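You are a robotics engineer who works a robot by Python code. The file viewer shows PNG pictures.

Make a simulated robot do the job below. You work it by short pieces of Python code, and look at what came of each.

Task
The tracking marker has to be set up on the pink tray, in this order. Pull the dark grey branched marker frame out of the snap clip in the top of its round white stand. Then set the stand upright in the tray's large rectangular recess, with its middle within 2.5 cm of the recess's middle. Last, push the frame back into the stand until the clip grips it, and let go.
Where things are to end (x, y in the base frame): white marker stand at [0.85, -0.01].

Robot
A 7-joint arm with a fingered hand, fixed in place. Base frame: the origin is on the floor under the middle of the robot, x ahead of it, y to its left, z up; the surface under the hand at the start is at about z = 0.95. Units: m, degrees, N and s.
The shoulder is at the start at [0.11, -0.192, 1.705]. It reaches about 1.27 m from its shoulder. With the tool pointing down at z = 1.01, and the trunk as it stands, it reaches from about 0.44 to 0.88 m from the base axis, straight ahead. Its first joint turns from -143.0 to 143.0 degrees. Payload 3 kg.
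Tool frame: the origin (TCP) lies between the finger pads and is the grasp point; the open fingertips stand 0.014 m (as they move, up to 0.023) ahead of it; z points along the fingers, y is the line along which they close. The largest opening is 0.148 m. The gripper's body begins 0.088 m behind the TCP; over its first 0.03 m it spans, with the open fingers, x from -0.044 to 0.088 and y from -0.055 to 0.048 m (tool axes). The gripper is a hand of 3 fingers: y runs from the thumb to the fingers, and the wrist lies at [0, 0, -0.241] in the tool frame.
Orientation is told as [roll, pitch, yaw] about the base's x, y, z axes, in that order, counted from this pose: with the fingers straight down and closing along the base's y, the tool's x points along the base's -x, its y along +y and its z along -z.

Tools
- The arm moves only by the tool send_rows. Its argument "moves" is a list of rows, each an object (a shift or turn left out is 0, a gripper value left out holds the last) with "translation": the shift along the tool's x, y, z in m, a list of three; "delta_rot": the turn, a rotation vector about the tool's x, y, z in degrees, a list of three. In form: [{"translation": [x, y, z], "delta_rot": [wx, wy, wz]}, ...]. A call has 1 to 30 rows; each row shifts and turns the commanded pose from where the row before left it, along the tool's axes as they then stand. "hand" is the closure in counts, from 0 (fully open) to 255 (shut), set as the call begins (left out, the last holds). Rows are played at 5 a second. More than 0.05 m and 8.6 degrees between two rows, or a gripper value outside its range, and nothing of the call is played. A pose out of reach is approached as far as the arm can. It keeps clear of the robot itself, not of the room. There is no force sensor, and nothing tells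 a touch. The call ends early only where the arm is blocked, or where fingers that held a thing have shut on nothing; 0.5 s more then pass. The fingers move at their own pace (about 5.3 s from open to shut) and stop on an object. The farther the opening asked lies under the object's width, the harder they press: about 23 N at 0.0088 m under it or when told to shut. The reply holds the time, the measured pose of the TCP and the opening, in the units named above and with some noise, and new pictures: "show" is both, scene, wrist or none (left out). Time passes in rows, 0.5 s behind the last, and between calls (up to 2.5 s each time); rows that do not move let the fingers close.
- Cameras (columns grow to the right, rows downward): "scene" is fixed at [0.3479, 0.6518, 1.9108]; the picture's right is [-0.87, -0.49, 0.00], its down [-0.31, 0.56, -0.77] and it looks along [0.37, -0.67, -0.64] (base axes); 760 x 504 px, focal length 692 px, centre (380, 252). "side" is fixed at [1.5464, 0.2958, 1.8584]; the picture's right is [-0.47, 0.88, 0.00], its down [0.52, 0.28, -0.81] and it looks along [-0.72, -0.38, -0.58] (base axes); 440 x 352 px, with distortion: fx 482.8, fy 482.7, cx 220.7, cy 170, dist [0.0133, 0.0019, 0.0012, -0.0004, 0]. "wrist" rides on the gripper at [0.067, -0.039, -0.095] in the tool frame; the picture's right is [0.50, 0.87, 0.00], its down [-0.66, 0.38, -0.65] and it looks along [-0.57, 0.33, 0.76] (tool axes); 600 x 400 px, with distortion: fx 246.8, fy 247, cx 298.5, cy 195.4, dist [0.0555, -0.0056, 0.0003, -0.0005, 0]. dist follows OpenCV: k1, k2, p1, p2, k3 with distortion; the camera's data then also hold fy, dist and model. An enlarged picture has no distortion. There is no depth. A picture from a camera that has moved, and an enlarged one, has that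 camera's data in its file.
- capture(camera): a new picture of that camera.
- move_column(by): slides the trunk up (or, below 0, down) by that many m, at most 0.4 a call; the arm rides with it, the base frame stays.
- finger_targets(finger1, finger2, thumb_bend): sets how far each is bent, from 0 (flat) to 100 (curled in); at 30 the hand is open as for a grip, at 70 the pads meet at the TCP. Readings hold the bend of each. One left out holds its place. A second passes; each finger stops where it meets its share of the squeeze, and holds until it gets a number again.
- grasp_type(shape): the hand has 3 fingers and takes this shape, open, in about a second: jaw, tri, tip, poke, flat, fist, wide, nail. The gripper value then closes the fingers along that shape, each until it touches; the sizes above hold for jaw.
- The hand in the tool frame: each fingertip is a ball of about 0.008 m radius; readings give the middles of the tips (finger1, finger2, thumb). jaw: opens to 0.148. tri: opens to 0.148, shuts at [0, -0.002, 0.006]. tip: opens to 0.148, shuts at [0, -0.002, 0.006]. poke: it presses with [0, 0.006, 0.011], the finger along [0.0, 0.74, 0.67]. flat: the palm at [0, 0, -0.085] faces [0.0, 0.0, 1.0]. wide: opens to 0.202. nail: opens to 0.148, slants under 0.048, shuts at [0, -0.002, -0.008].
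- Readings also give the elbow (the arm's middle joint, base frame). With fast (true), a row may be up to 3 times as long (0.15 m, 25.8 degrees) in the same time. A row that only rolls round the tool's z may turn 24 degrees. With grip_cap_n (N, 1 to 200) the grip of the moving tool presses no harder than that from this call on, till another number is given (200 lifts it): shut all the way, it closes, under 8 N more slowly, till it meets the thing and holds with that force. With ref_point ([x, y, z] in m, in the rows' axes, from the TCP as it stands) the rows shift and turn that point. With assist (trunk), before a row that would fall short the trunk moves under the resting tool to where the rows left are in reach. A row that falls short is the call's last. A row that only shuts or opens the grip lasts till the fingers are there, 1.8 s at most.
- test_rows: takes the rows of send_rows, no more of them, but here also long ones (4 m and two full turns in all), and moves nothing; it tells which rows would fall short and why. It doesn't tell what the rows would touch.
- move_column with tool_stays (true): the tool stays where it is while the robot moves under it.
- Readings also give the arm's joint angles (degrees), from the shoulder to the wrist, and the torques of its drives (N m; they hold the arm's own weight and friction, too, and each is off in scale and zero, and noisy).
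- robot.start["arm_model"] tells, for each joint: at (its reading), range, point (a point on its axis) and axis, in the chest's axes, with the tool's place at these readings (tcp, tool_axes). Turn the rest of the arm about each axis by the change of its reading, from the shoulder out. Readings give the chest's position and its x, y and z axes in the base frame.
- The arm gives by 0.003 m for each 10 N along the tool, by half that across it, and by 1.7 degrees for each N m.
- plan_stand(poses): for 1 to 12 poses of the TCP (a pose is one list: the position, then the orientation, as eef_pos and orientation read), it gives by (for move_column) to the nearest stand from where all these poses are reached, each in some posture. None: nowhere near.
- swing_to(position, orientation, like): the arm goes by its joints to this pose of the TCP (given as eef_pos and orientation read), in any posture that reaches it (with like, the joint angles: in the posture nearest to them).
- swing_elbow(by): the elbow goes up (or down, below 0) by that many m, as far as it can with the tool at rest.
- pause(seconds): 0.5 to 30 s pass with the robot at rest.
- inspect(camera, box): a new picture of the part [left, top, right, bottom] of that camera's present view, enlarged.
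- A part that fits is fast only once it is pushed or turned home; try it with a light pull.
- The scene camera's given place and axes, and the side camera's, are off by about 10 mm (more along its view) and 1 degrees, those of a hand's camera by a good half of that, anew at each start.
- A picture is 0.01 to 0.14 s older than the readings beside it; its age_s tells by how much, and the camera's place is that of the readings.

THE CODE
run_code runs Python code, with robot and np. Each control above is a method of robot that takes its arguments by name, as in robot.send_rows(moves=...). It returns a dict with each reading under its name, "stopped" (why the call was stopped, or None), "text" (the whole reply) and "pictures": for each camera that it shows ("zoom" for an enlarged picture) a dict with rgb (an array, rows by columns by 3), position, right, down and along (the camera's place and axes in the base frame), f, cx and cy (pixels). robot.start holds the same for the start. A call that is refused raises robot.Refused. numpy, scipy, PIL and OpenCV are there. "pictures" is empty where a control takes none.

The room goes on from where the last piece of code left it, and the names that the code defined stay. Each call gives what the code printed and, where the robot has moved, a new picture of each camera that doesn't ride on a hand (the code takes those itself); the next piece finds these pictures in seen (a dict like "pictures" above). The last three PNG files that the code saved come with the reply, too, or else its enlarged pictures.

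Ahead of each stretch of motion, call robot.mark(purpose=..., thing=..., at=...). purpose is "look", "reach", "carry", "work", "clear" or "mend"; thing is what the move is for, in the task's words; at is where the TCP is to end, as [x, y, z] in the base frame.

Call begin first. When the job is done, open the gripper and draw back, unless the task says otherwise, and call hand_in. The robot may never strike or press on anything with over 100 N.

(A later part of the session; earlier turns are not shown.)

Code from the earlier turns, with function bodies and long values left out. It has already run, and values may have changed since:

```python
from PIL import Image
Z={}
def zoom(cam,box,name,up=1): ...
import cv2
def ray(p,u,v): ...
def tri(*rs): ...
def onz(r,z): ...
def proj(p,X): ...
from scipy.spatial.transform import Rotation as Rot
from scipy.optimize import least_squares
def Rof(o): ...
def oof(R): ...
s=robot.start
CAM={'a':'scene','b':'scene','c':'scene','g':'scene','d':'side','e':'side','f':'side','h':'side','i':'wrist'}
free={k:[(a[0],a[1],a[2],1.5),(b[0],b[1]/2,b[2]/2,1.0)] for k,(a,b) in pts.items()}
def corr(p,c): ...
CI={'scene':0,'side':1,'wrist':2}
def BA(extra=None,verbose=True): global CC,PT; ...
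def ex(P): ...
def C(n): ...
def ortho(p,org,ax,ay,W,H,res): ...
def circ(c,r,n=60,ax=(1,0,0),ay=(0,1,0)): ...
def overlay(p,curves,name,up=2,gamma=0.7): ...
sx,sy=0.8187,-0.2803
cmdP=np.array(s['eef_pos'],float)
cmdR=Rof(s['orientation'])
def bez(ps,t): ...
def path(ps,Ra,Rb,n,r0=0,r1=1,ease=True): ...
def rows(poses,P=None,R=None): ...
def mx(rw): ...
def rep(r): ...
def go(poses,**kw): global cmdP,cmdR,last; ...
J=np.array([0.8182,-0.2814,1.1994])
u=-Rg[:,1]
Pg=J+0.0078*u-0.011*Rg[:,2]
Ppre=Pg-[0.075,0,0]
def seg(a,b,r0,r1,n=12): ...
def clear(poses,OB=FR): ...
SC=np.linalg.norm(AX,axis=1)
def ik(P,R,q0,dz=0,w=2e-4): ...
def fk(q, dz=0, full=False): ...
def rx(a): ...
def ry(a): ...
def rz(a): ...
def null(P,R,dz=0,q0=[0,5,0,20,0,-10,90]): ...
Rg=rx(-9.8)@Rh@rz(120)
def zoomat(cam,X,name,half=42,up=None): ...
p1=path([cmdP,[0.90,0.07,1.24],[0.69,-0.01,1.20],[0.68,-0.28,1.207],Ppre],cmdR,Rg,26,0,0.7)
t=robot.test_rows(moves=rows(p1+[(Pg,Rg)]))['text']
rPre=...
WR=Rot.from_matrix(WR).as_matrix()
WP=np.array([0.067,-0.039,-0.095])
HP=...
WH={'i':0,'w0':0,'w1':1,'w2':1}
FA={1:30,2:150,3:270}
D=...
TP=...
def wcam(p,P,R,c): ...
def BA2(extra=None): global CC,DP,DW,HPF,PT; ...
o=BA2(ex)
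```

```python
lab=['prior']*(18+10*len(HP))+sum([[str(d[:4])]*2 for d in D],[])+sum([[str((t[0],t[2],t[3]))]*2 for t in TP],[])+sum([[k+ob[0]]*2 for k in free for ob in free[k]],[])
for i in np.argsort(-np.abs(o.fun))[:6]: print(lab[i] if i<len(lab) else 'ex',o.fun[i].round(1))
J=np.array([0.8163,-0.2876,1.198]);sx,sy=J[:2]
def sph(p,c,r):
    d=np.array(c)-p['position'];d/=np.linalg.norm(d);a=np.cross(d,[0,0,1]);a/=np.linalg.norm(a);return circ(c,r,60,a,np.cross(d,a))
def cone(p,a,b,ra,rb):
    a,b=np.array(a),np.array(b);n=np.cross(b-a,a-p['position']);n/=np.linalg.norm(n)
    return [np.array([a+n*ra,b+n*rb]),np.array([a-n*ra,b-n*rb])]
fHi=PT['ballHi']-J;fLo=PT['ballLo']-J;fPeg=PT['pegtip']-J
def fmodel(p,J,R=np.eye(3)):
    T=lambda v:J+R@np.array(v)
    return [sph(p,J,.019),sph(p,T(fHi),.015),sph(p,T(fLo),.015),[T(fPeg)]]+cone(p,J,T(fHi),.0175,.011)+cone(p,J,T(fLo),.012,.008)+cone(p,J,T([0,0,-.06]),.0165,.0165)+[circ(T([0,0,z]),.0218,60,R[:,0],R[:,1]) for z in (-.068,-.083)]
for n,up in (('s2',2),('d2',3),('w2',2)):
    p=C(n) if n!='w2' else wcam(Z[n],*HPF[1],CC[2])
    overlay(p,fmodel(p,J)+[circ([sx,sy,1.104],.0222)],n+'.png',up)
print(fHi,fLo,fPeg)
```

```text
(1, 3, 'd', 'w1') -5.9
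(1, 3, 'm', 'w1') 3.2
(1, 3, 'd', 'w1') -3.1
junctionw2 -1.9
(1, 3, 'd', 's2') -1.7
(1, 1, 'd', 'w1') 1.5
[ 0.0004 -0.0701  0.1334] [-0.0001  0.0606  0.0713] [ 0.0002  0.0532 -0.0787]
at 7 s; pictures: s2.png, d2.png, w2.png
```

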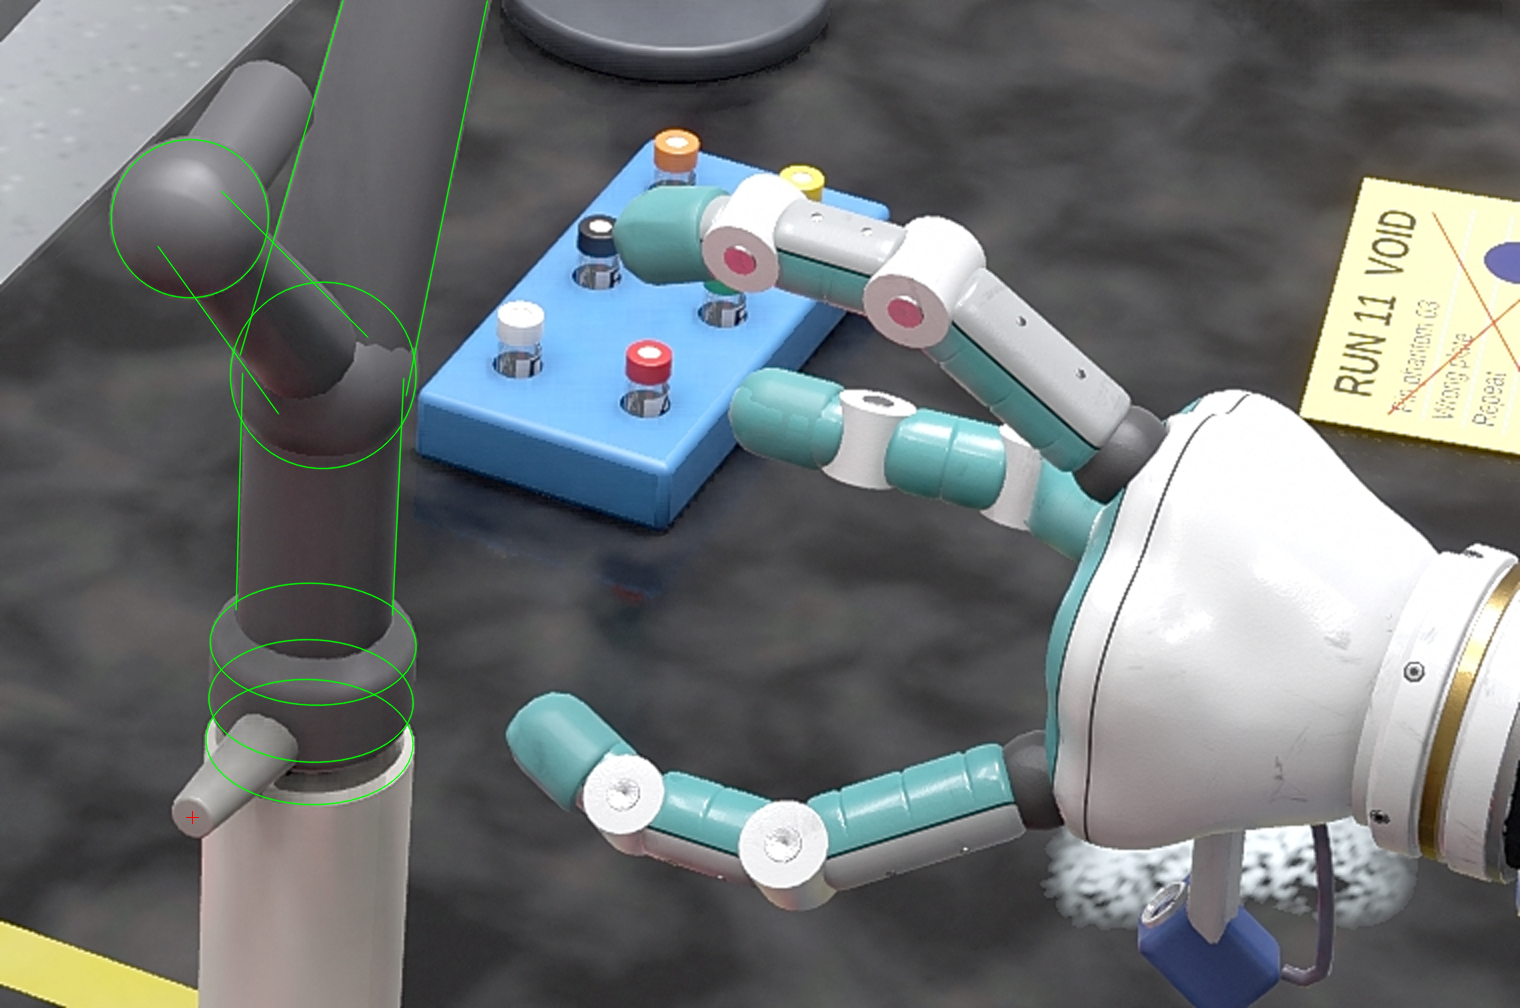

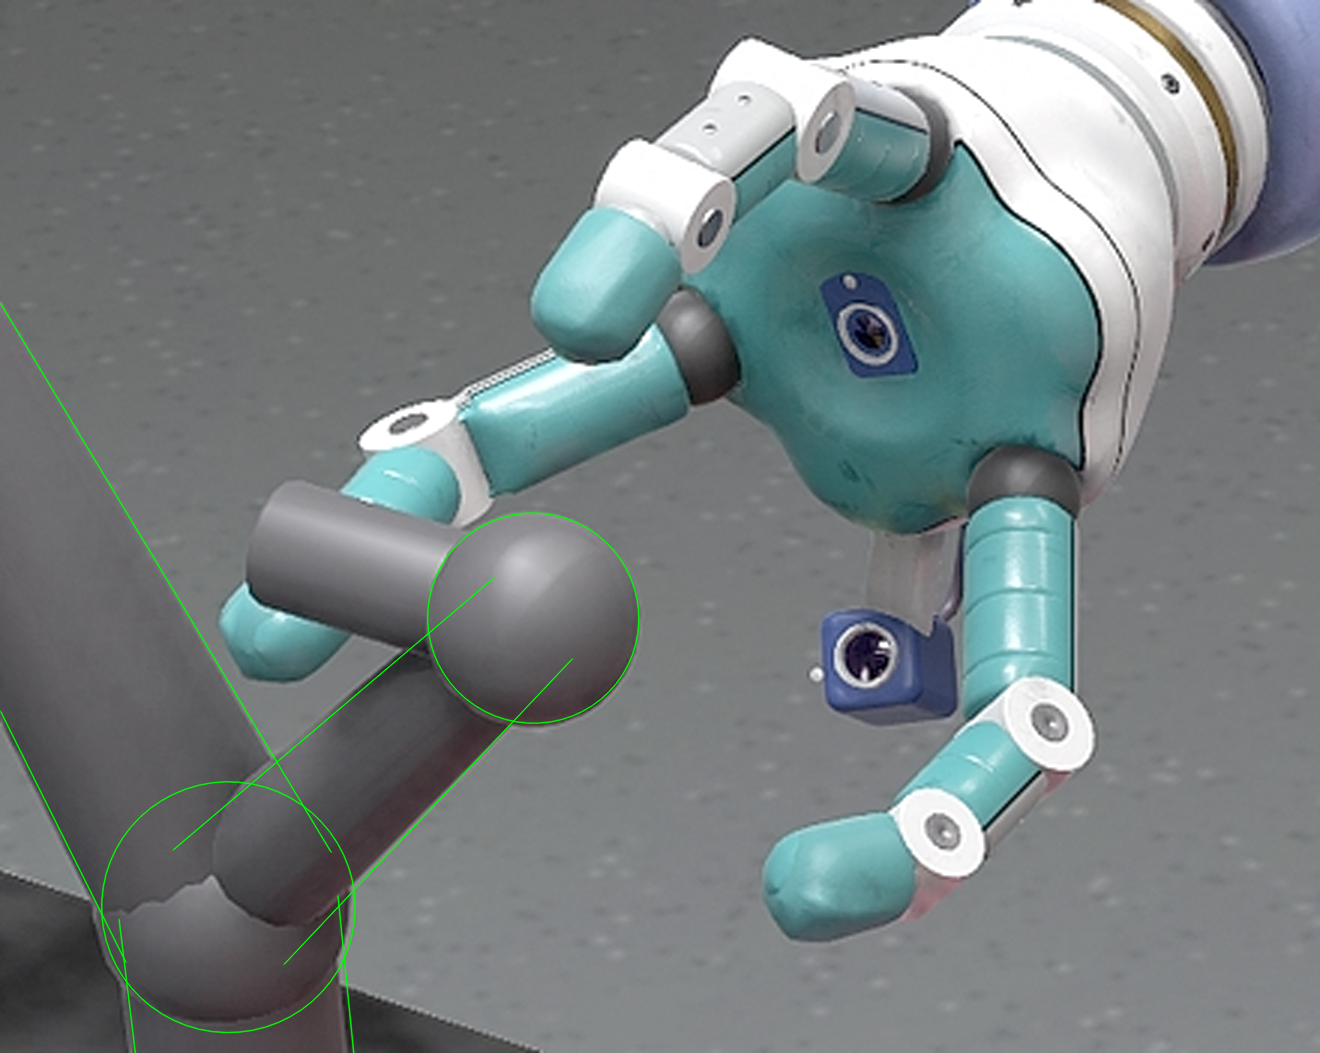

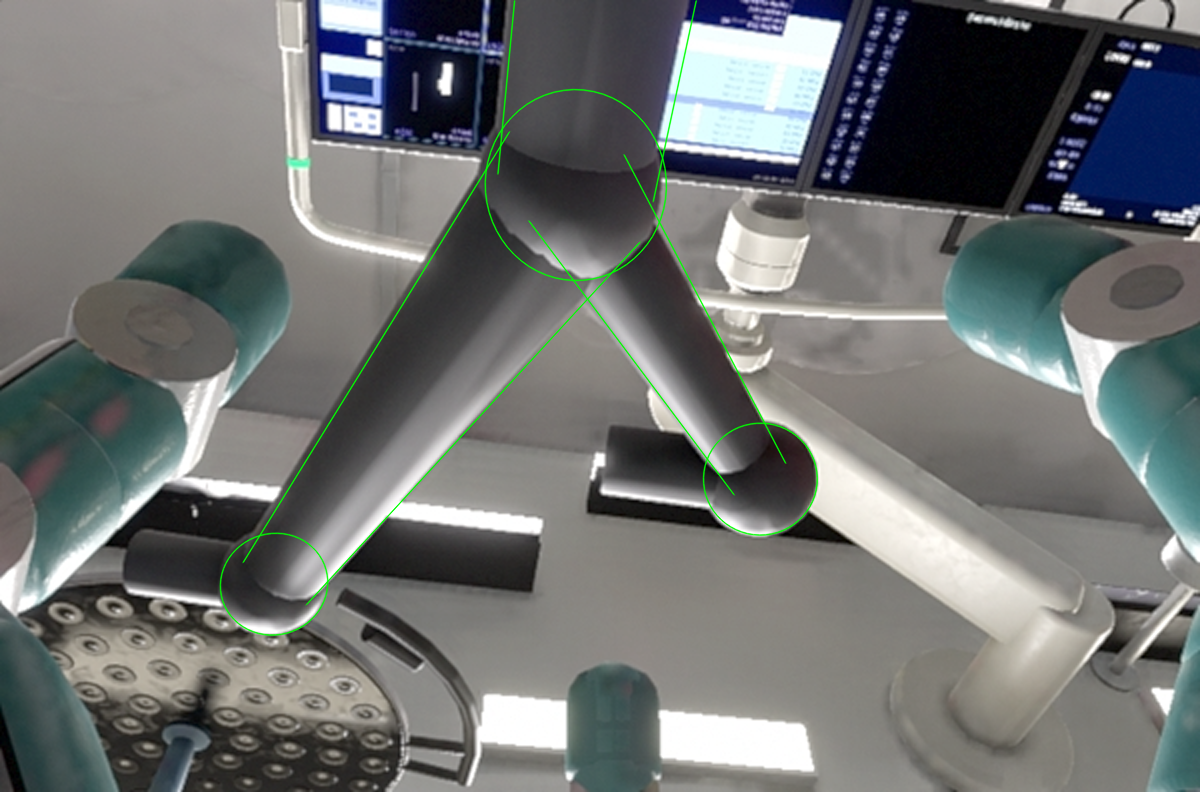

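```python
J=np.array([0.8163,-0.2885,1.198]);sx,sy=J[:2];J0=J.copy()
fHi=PT['ballHi']-J;fLo=PT['ballLo']-J;fPeg=PT['pegtip']-J
cmdP=HPF[1][0].copy()
Pg=J+0.0078*u-0.003*Rg[:,2];print(Pg)
p2=path([cmdP,[0.765,Pg[1],Pg[2]],[0.785,Pg[1],Pg[2]],Pg],cmdR,Rg,8)
r=go(p2,hand=125,show='wrist');rG0=r
def camTCP(p):
    M=np.stack([p['right'],p['down'],p['along']],1);R=M@WR.T
    return p['position']-R@WP,R
print(camTCP(r['pictures']['wrist'])[0],fk(np.array(r['joint angles']))[0])
zoomat('scene',[0.80,-0.288,1.19],'s3',50,2);zoomat('side',[0.80,-0.288,1.19],'d3',34,3)
zoom('wrist',[150,60,450,280],'w3',2);CAM['w3']='wrist'
for n,up in (('s3',2),('d3',3),('w3',2)):
    p=C(n) if n!='w3' else wcam(Z[n],cmdP,cmdR,CC[2])
    overlay(p,fmodel(p,J)+[sph(p,cmdP+cmdR@np.array(t),.008) for t in r['fingertips']],n+'.png',up)
```

```text
[ 0.8133 -0.2872  1.2057]
stopped None
clock 9.4
eef_pos [0.812, -0.2863, 1.2056]
orientation [89.5, -69.8, -89.4]
finger_gap 0.075
bend [50.0, 50.0, 50.0]
fingertips [[0.0393, 0.0234, 0.006], [-0.0385, 0.0234, 0.0053], [-0.0007, -0.0447, 0.0057]]
joint angles [18.5, -0.3, -6.7, 29.1, 33.2, -11.7, -112.1]
joint torques [0.28, 10.91, -2.81, 5.21, 0.65, 1.03, -0.02]
err mm [-1.3     0.8724 -0.0862] deg [-0.0009  0.1726  0.1308]
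[ 0.8129 -0.2878  1.2074] [ 0.8091 -0.2841  1.2035]
s3 (504, 760, 3) 3484.7 166.1 589.2
d3 (351, 440, 3) 2488.9 571.0 190.9
w3 (396, 600, 3) 449.6 297.0 242.7
at 9 s; pictures: scene, side, s3.png, d3.png, w3.png
```

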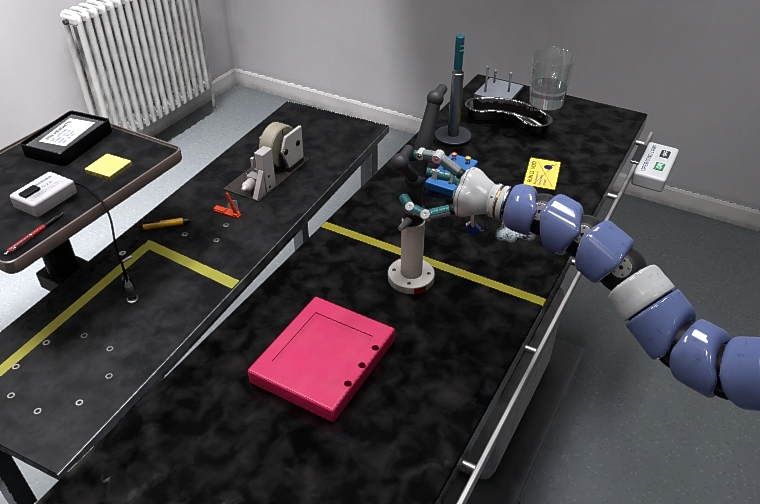

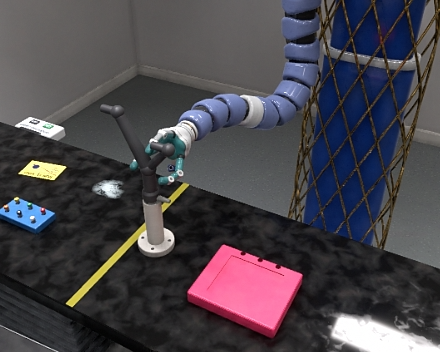

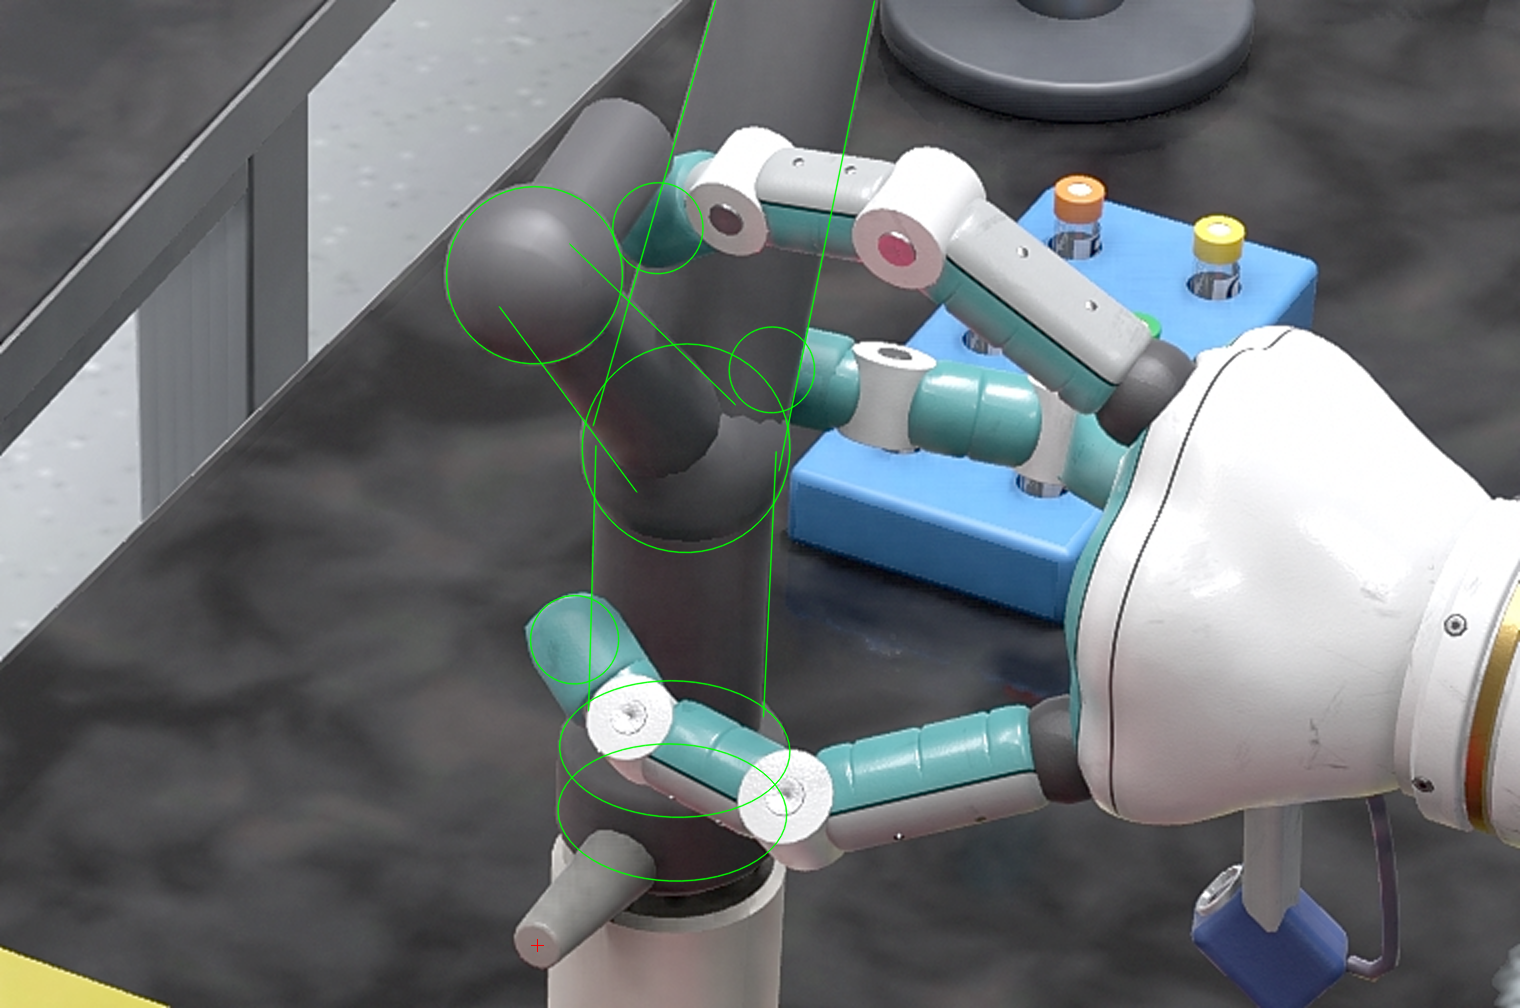

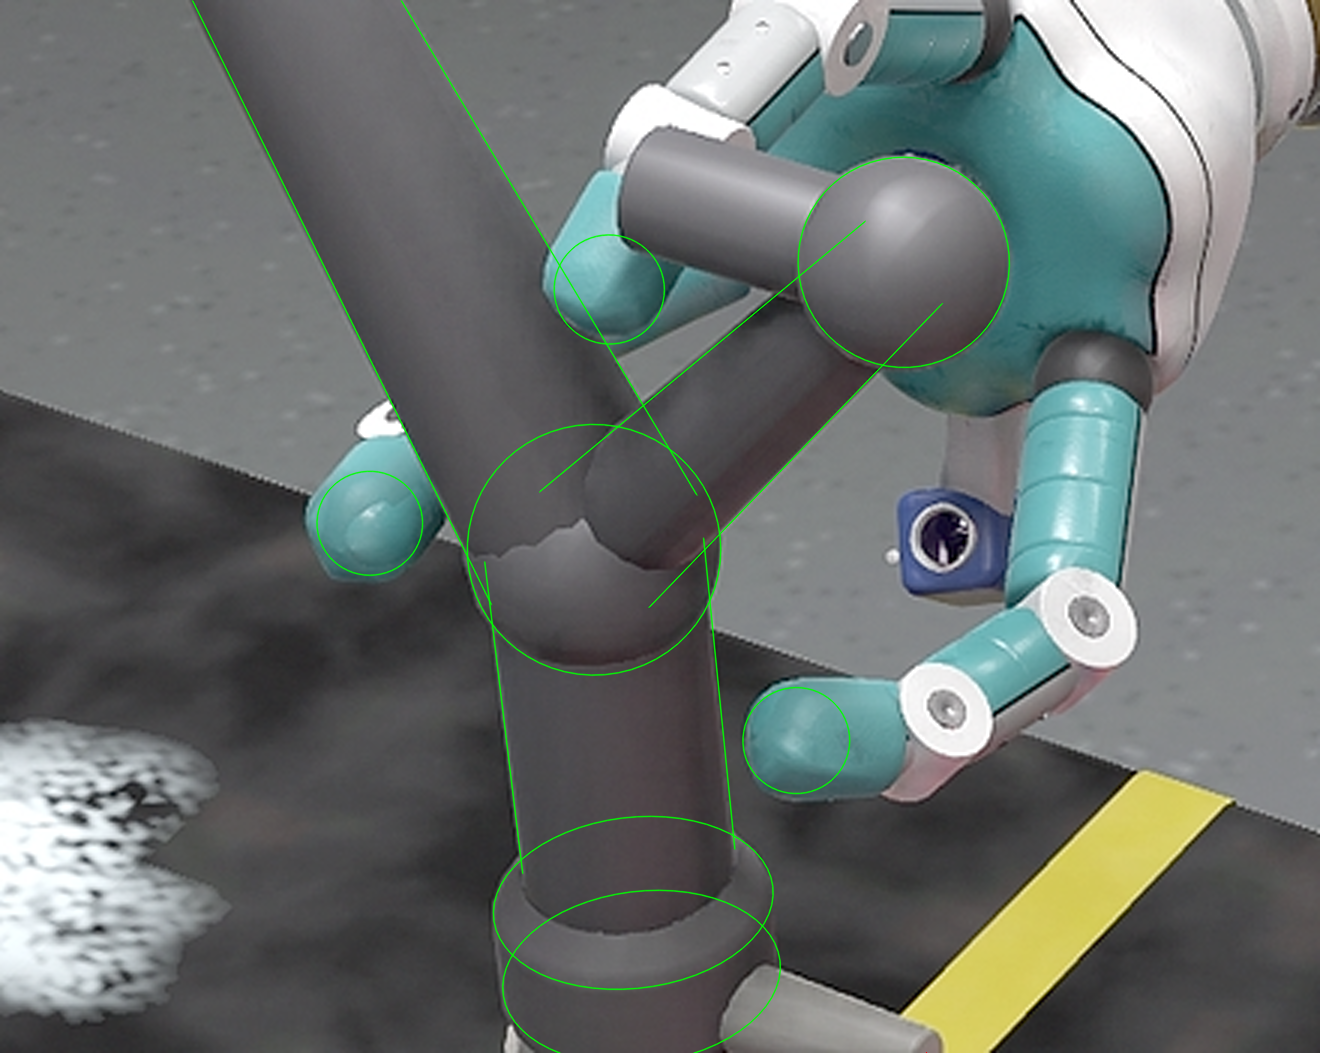

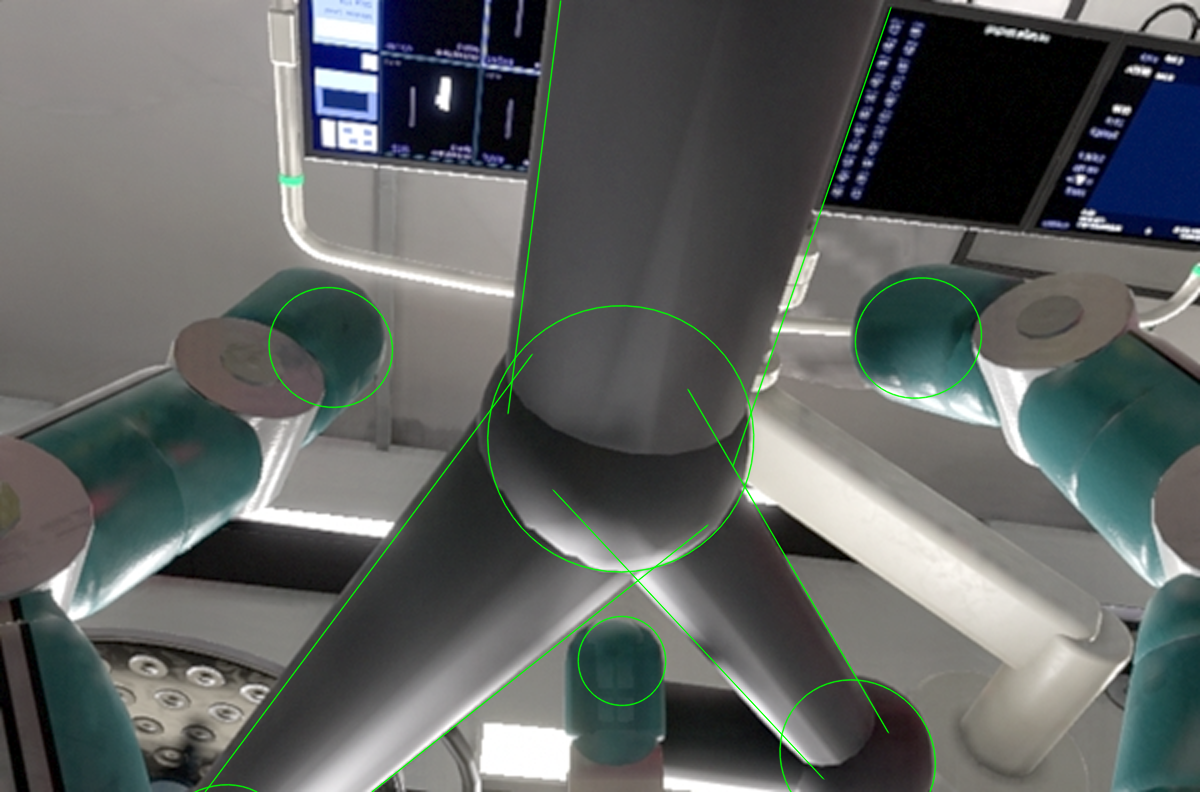

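```python
r=go([(cmdP,cmdR)],hand=255,show='wrist');rG1=r
def views(X,Jm,Rm,tag,hs=56,hd=40,wrist=True,extra=[]):
    zoomat('scene',X,'s'+tag,hs,2);zoomat('side',X,'d'+tag,hd,3)
    L=[('s'+tag,2),('d'+tag,3)]
    if wrist: zoom('wrist',[120,40,480,330],'w'+tag,2);CAM['w'+tag]='wrist';L.append(('w'+tag,2))
    for n,up in L:
        p=C(n) if n[0]!='w' else wcam(Z[n],cmdP,cmdR,CC[2])
        overlay(p,(fmodel(p,Jm,Rm) if Jm is not None else [])+extra,n+'.png',up)
views([0.81,-0.288,1.19],J,np.eye(3),'4')
```

```text
stopped None
clock 11.6
eef_pos [0.812, -0.2865, 1.2059]
orientation [89.3, -69.9, -89.3]
finger_gap 0.0417
bend [60.0, 61.0, 59.0]
fingertips [[0.0233, 0.0142, 0.005], [-0.0215, 0.0138, 0.0039], [-0.0004, -0.0268, 0.0044]]
joint angles [18.5, -0.3, -6.7, 29.2, 33.0, -11.7, -112.1]
joint torques [-0.63, 9.13, -2.19, 3.13, 0.82, -0.36, 0.06]
err mm [-1.3     0.6724  0.2138] deg [-0.1015  0.2405  0.0428]
s4 (504, 760, 3) 3113.6 211.4 557.8
d4 (351, 440, 3) 2116.7 529.5 179.8
w4 (396, 600, 3) 343.1 297.7 211.6
at 12 s; pictures: scene, side, s4.png, d4.png, w4.png
```

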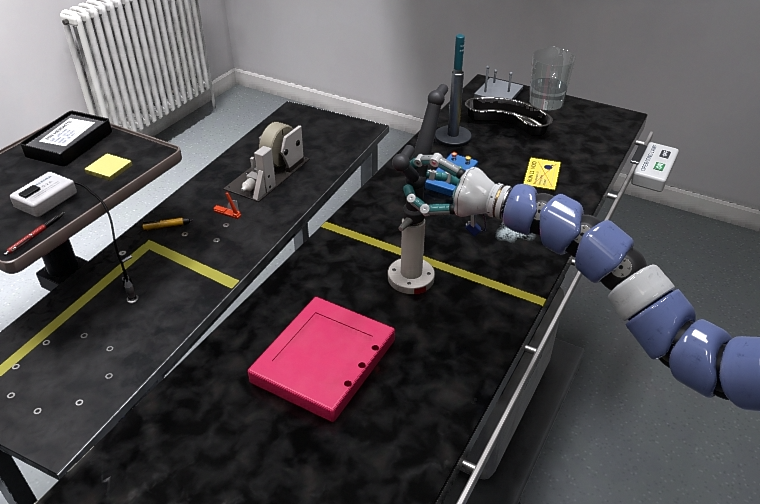

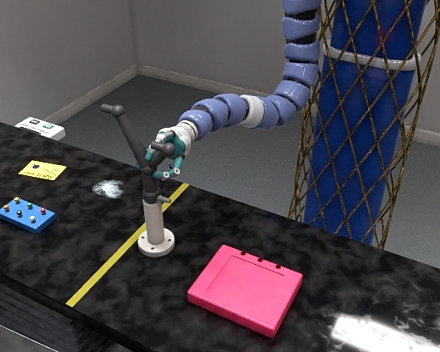

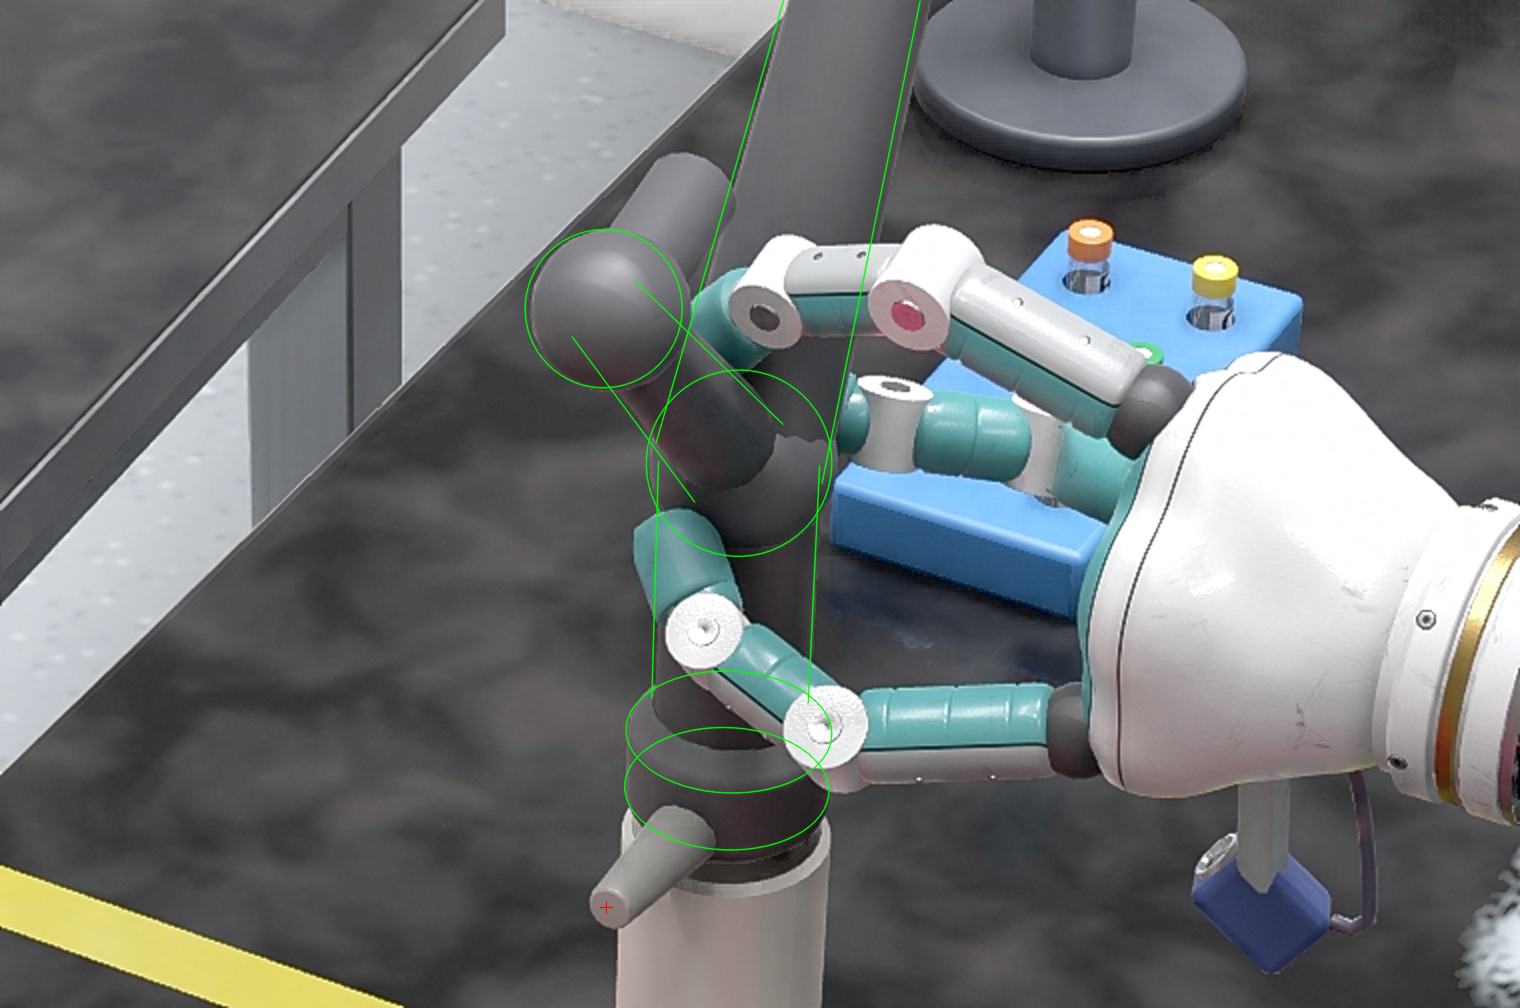

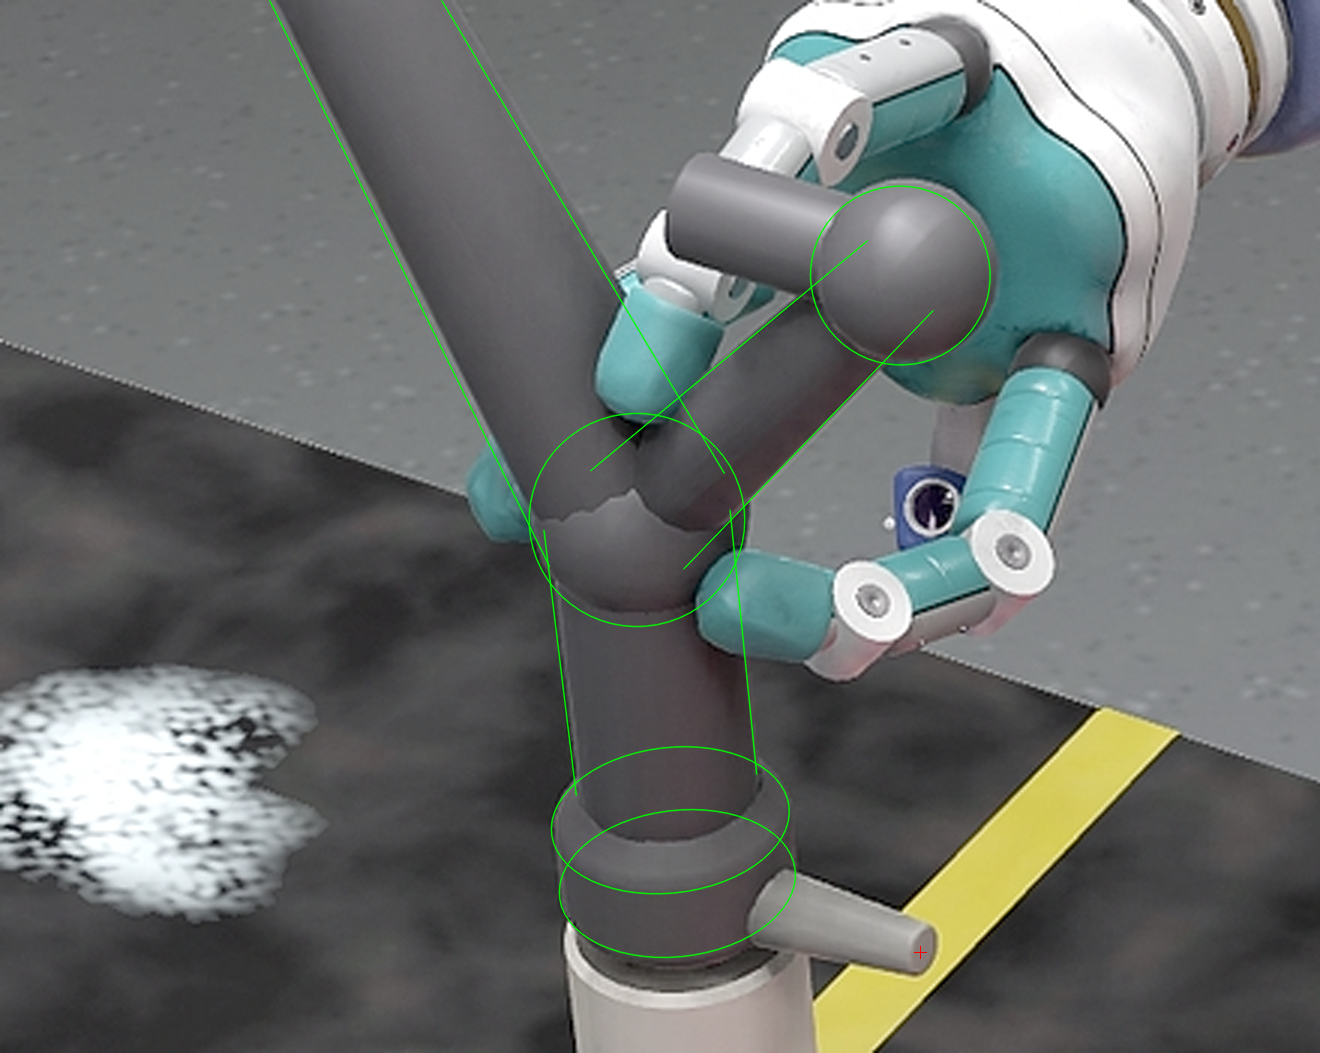

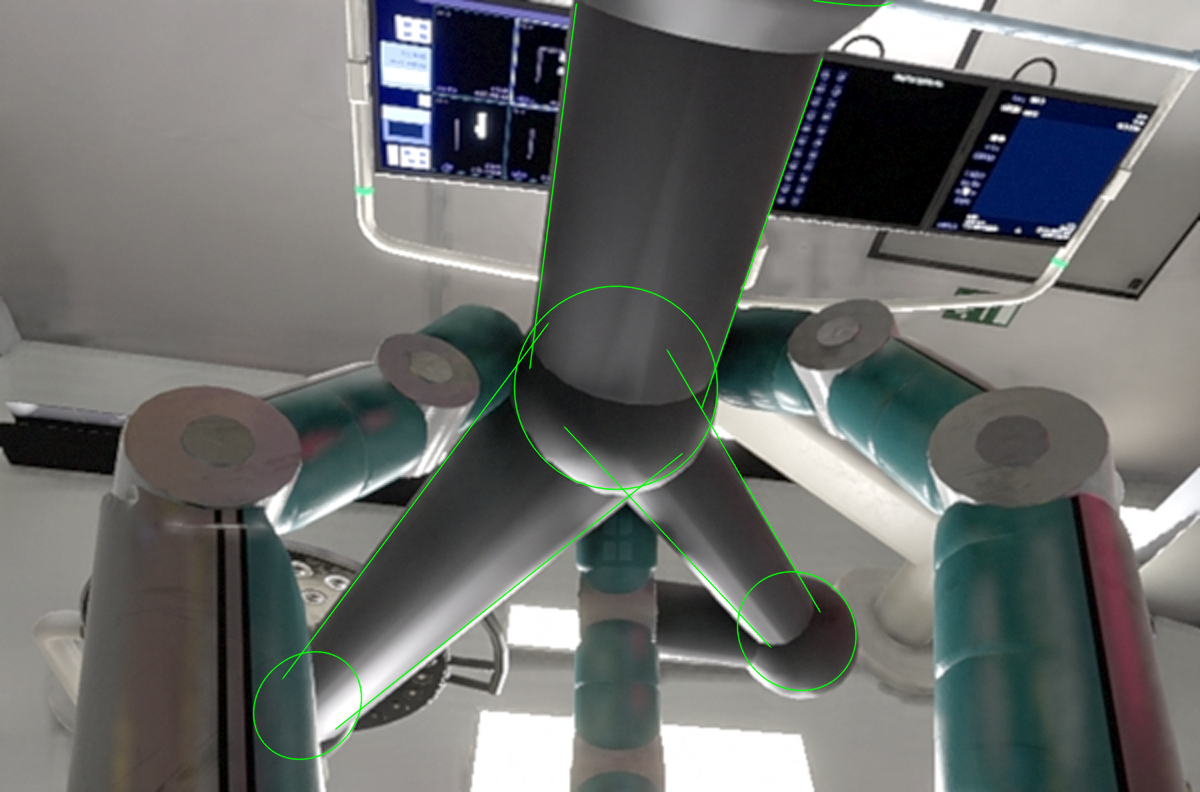

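```python
robot.mark(purpose='work',thing='dark grey branched marker frame',at=[float(a) for a in Pg+[0,0,0.07]])
r=go([(Pg+[0.0005,0,z],Rg) for z in (0.002,0.004,0.007,0.010,0.013,0.016)],show='wrist')
def smodel(x,y,z0): return [circ([x,y,z0+z],r_) for z,r_ in ((0.002,0.0478),(0.020,0.0475),(0.153,0.0222))]
views([0.816,-0.288,1.08],J0+[0,0,.016],np.eye(3),'5',72,56,extra=smodel(sx,sy,0.951),wrist=False)
```

```text
stopped None
clock 13.3
eef_pos [0.8124, -0.2868, 1.2199]
orientation [89.2, -69.8, -89.1]
finger_gap 0.0418
bend [60.0, 62.0, 59.0]
fingertips [[0.0236, 0.0136, 0.0054], [-0.0208, 0.013, 0.0039], [0.0, -0.0289, 0.005]]
joint angles [19.1, -0.2, -8.5, 29.8, 30.6, -12.9, -112.6]
joint torques [0.32, 21.34, -4.23, 14.27, 1.39, 5.55, 0.04]
err mm [-1.4     0.3724 -1.7862] deg [-0.0022  0.2762  0.1492]
s5 (504, 760, 3) 2423.3 266.2 329.0
d5 (351, 440, 3) 1513.3 434.9 59.5
at 13 s; pictures: scene, side, s5.png, d5.png
```

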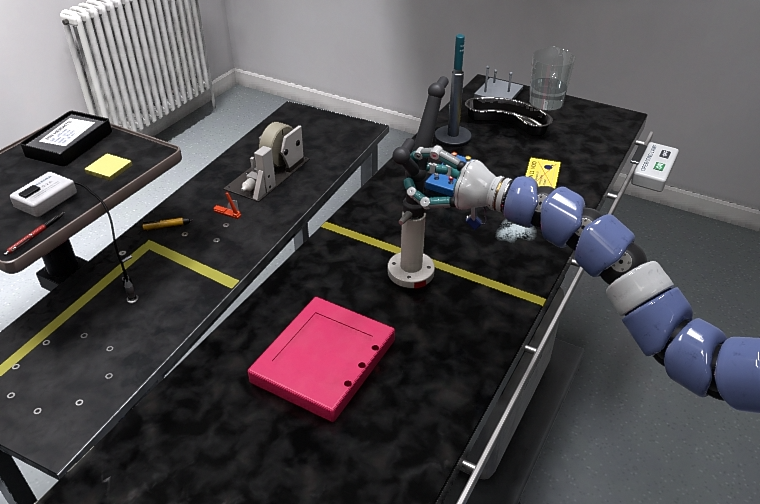

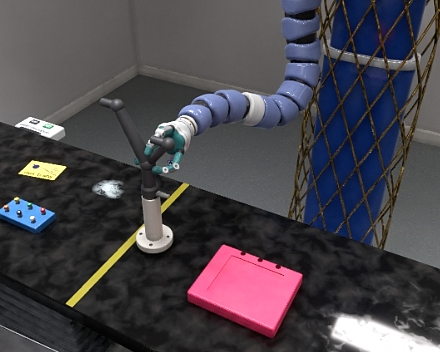

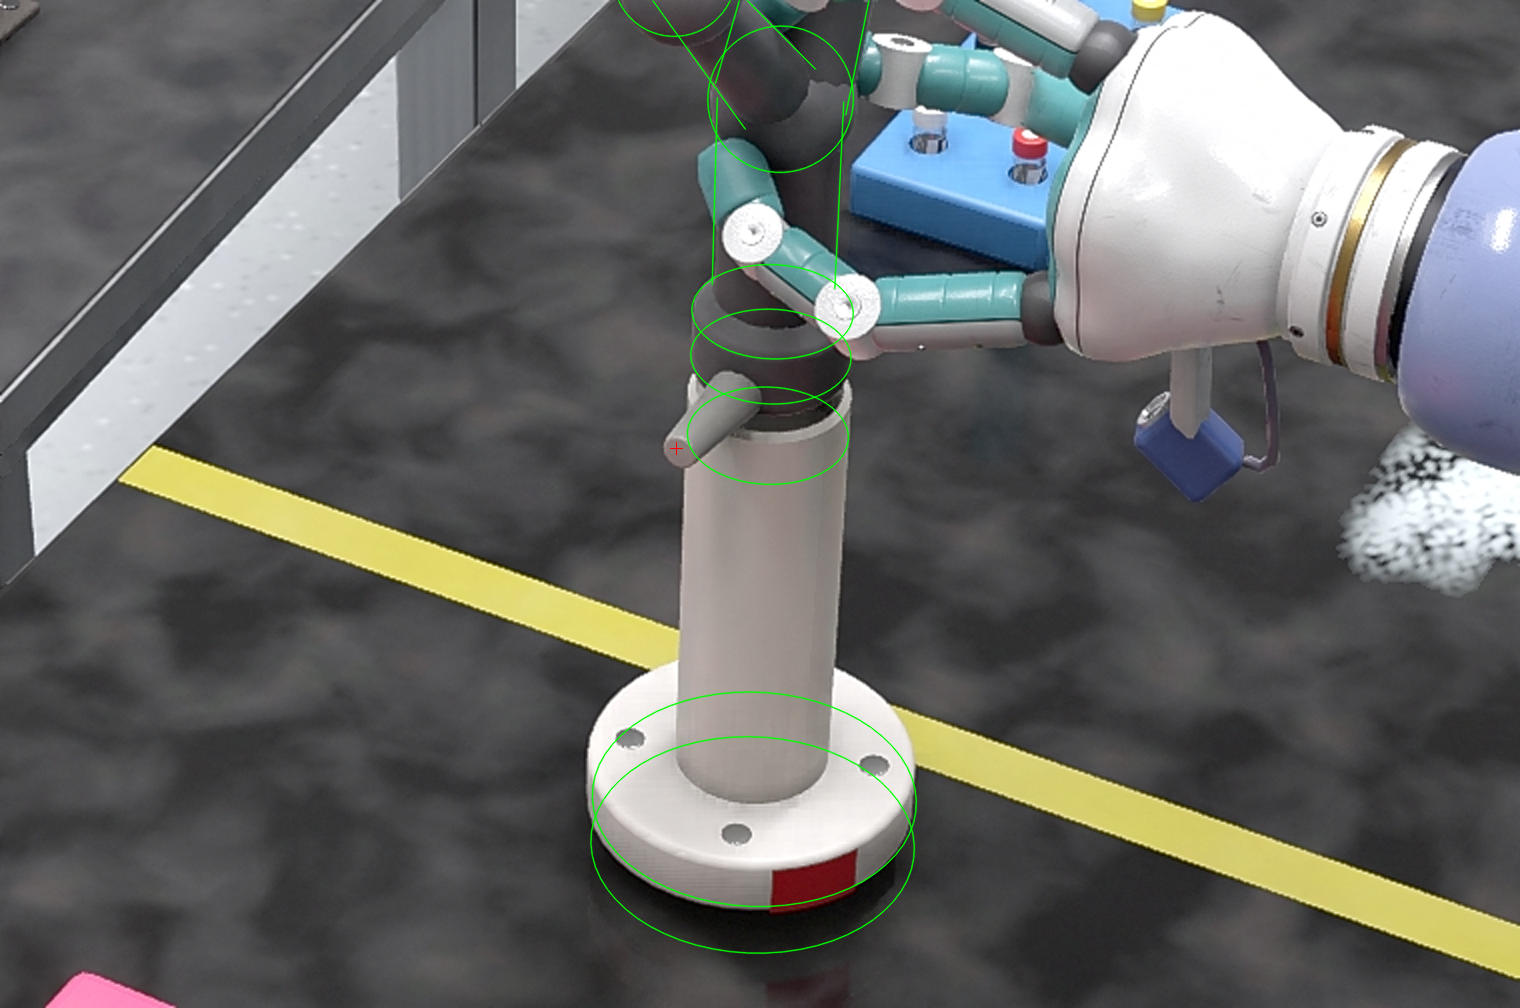

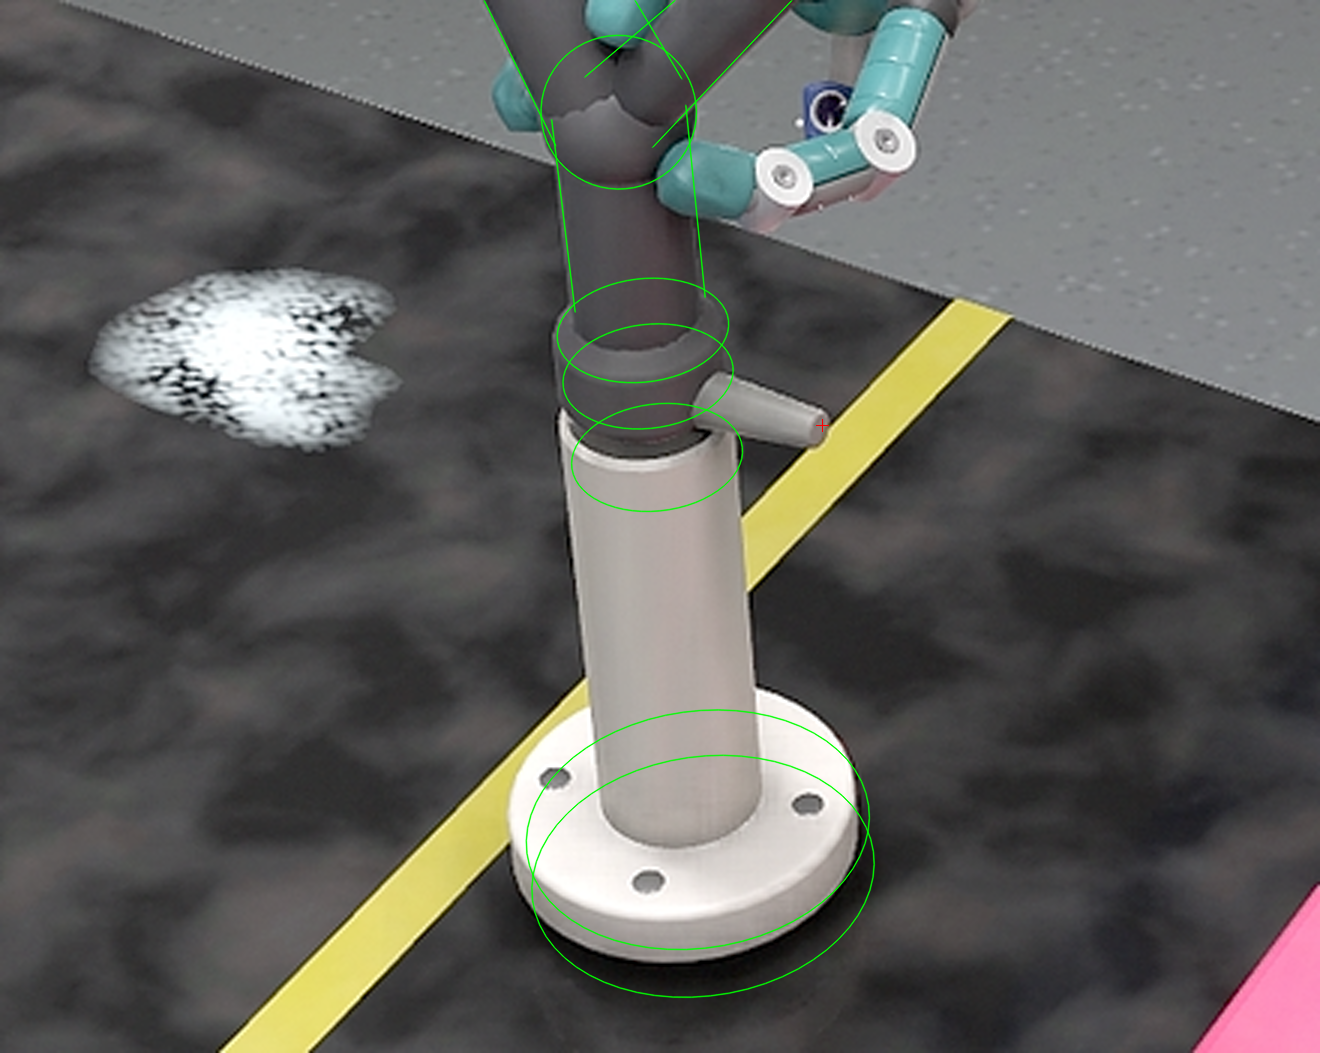

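```python
zoomat('scene',[sx,sy,1.128],'s6');zoomat('side',[sx,sy,1.128],'d6',29)
def crop(n,X,w,h,up,g=0.55):
    p=C(n);c=proj(p,X)[0]
    M=np.array([[up,0,w/2-c[0]*up],[0,up,h/2-c[1]*up]])
    return cv2.warpAffine((255*(p['rgb']/255.)**g).astype(np.uint8),M,(w,h),flags=cv2.INTER_CUBIC)
im=np.vstack([np.hstack([crop('refS',[sx,sy,1.11],700,560,3),crop('s6',[sx,sy,1.124],700,560,3)]),np.hstack([crop('refD',[sx,sy,1.11],700,560,3.5),crop('d6',[sx,sy,1.124],700,560,3.5)])])
Image.fromarray(im).save('cmp.png')
def jac(q):
    q=np.array(q,float);P,R=fk(q);Jm=np.zeros((6,7))
    for i in range(7):
        d=np.zeros(7);d[i]=0.01;p,r_=fk(q+d);Jm[:3,i]=(p-P)/np.radians(.01);Jm[3:,i]=Rot.from_matrix(r_@R.T).as_rotvec()/np.radians(.01)
    return Jm/SC
Jm=jac(last['joint angles']);print(Jm[:3])
for rr in (rG1,last):
    dt=np.array(rr['joint torques'])-np.array(rG0['joint torques']);print(dt,np.linalg.lstsq(Jm[:3].T,dt,rcond=None)[0])
```

```text
s6 (504, 760, 3) 4143.3 179.5 503.3
d6 (351, 440, 3) 2912.6 642.8 48.8
[[-0.0932  0.3002 -0.0378 -0.095   0.0001 -0.0218  0.    ]
 [-0.7009 -0.1037 -0.1037 -0.1562  0.1488 -0.2149  0.    ]
 [-0.0001  0.6925 -0.1355  0.586   0.1378  0.2321  0.    ]]
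[-0.91 -1.78  0.62 -2.08  0.17 -1.39  0.08] [ 1.3592  1.2869 -3.0759]
[ 0.04 10.43 -1.42  9.06  0.74  4.52  0.06] [-0.1239 -0.9058 15.0223]
at 13 s; pictures: s6.png, d6.png, cmp.png
```

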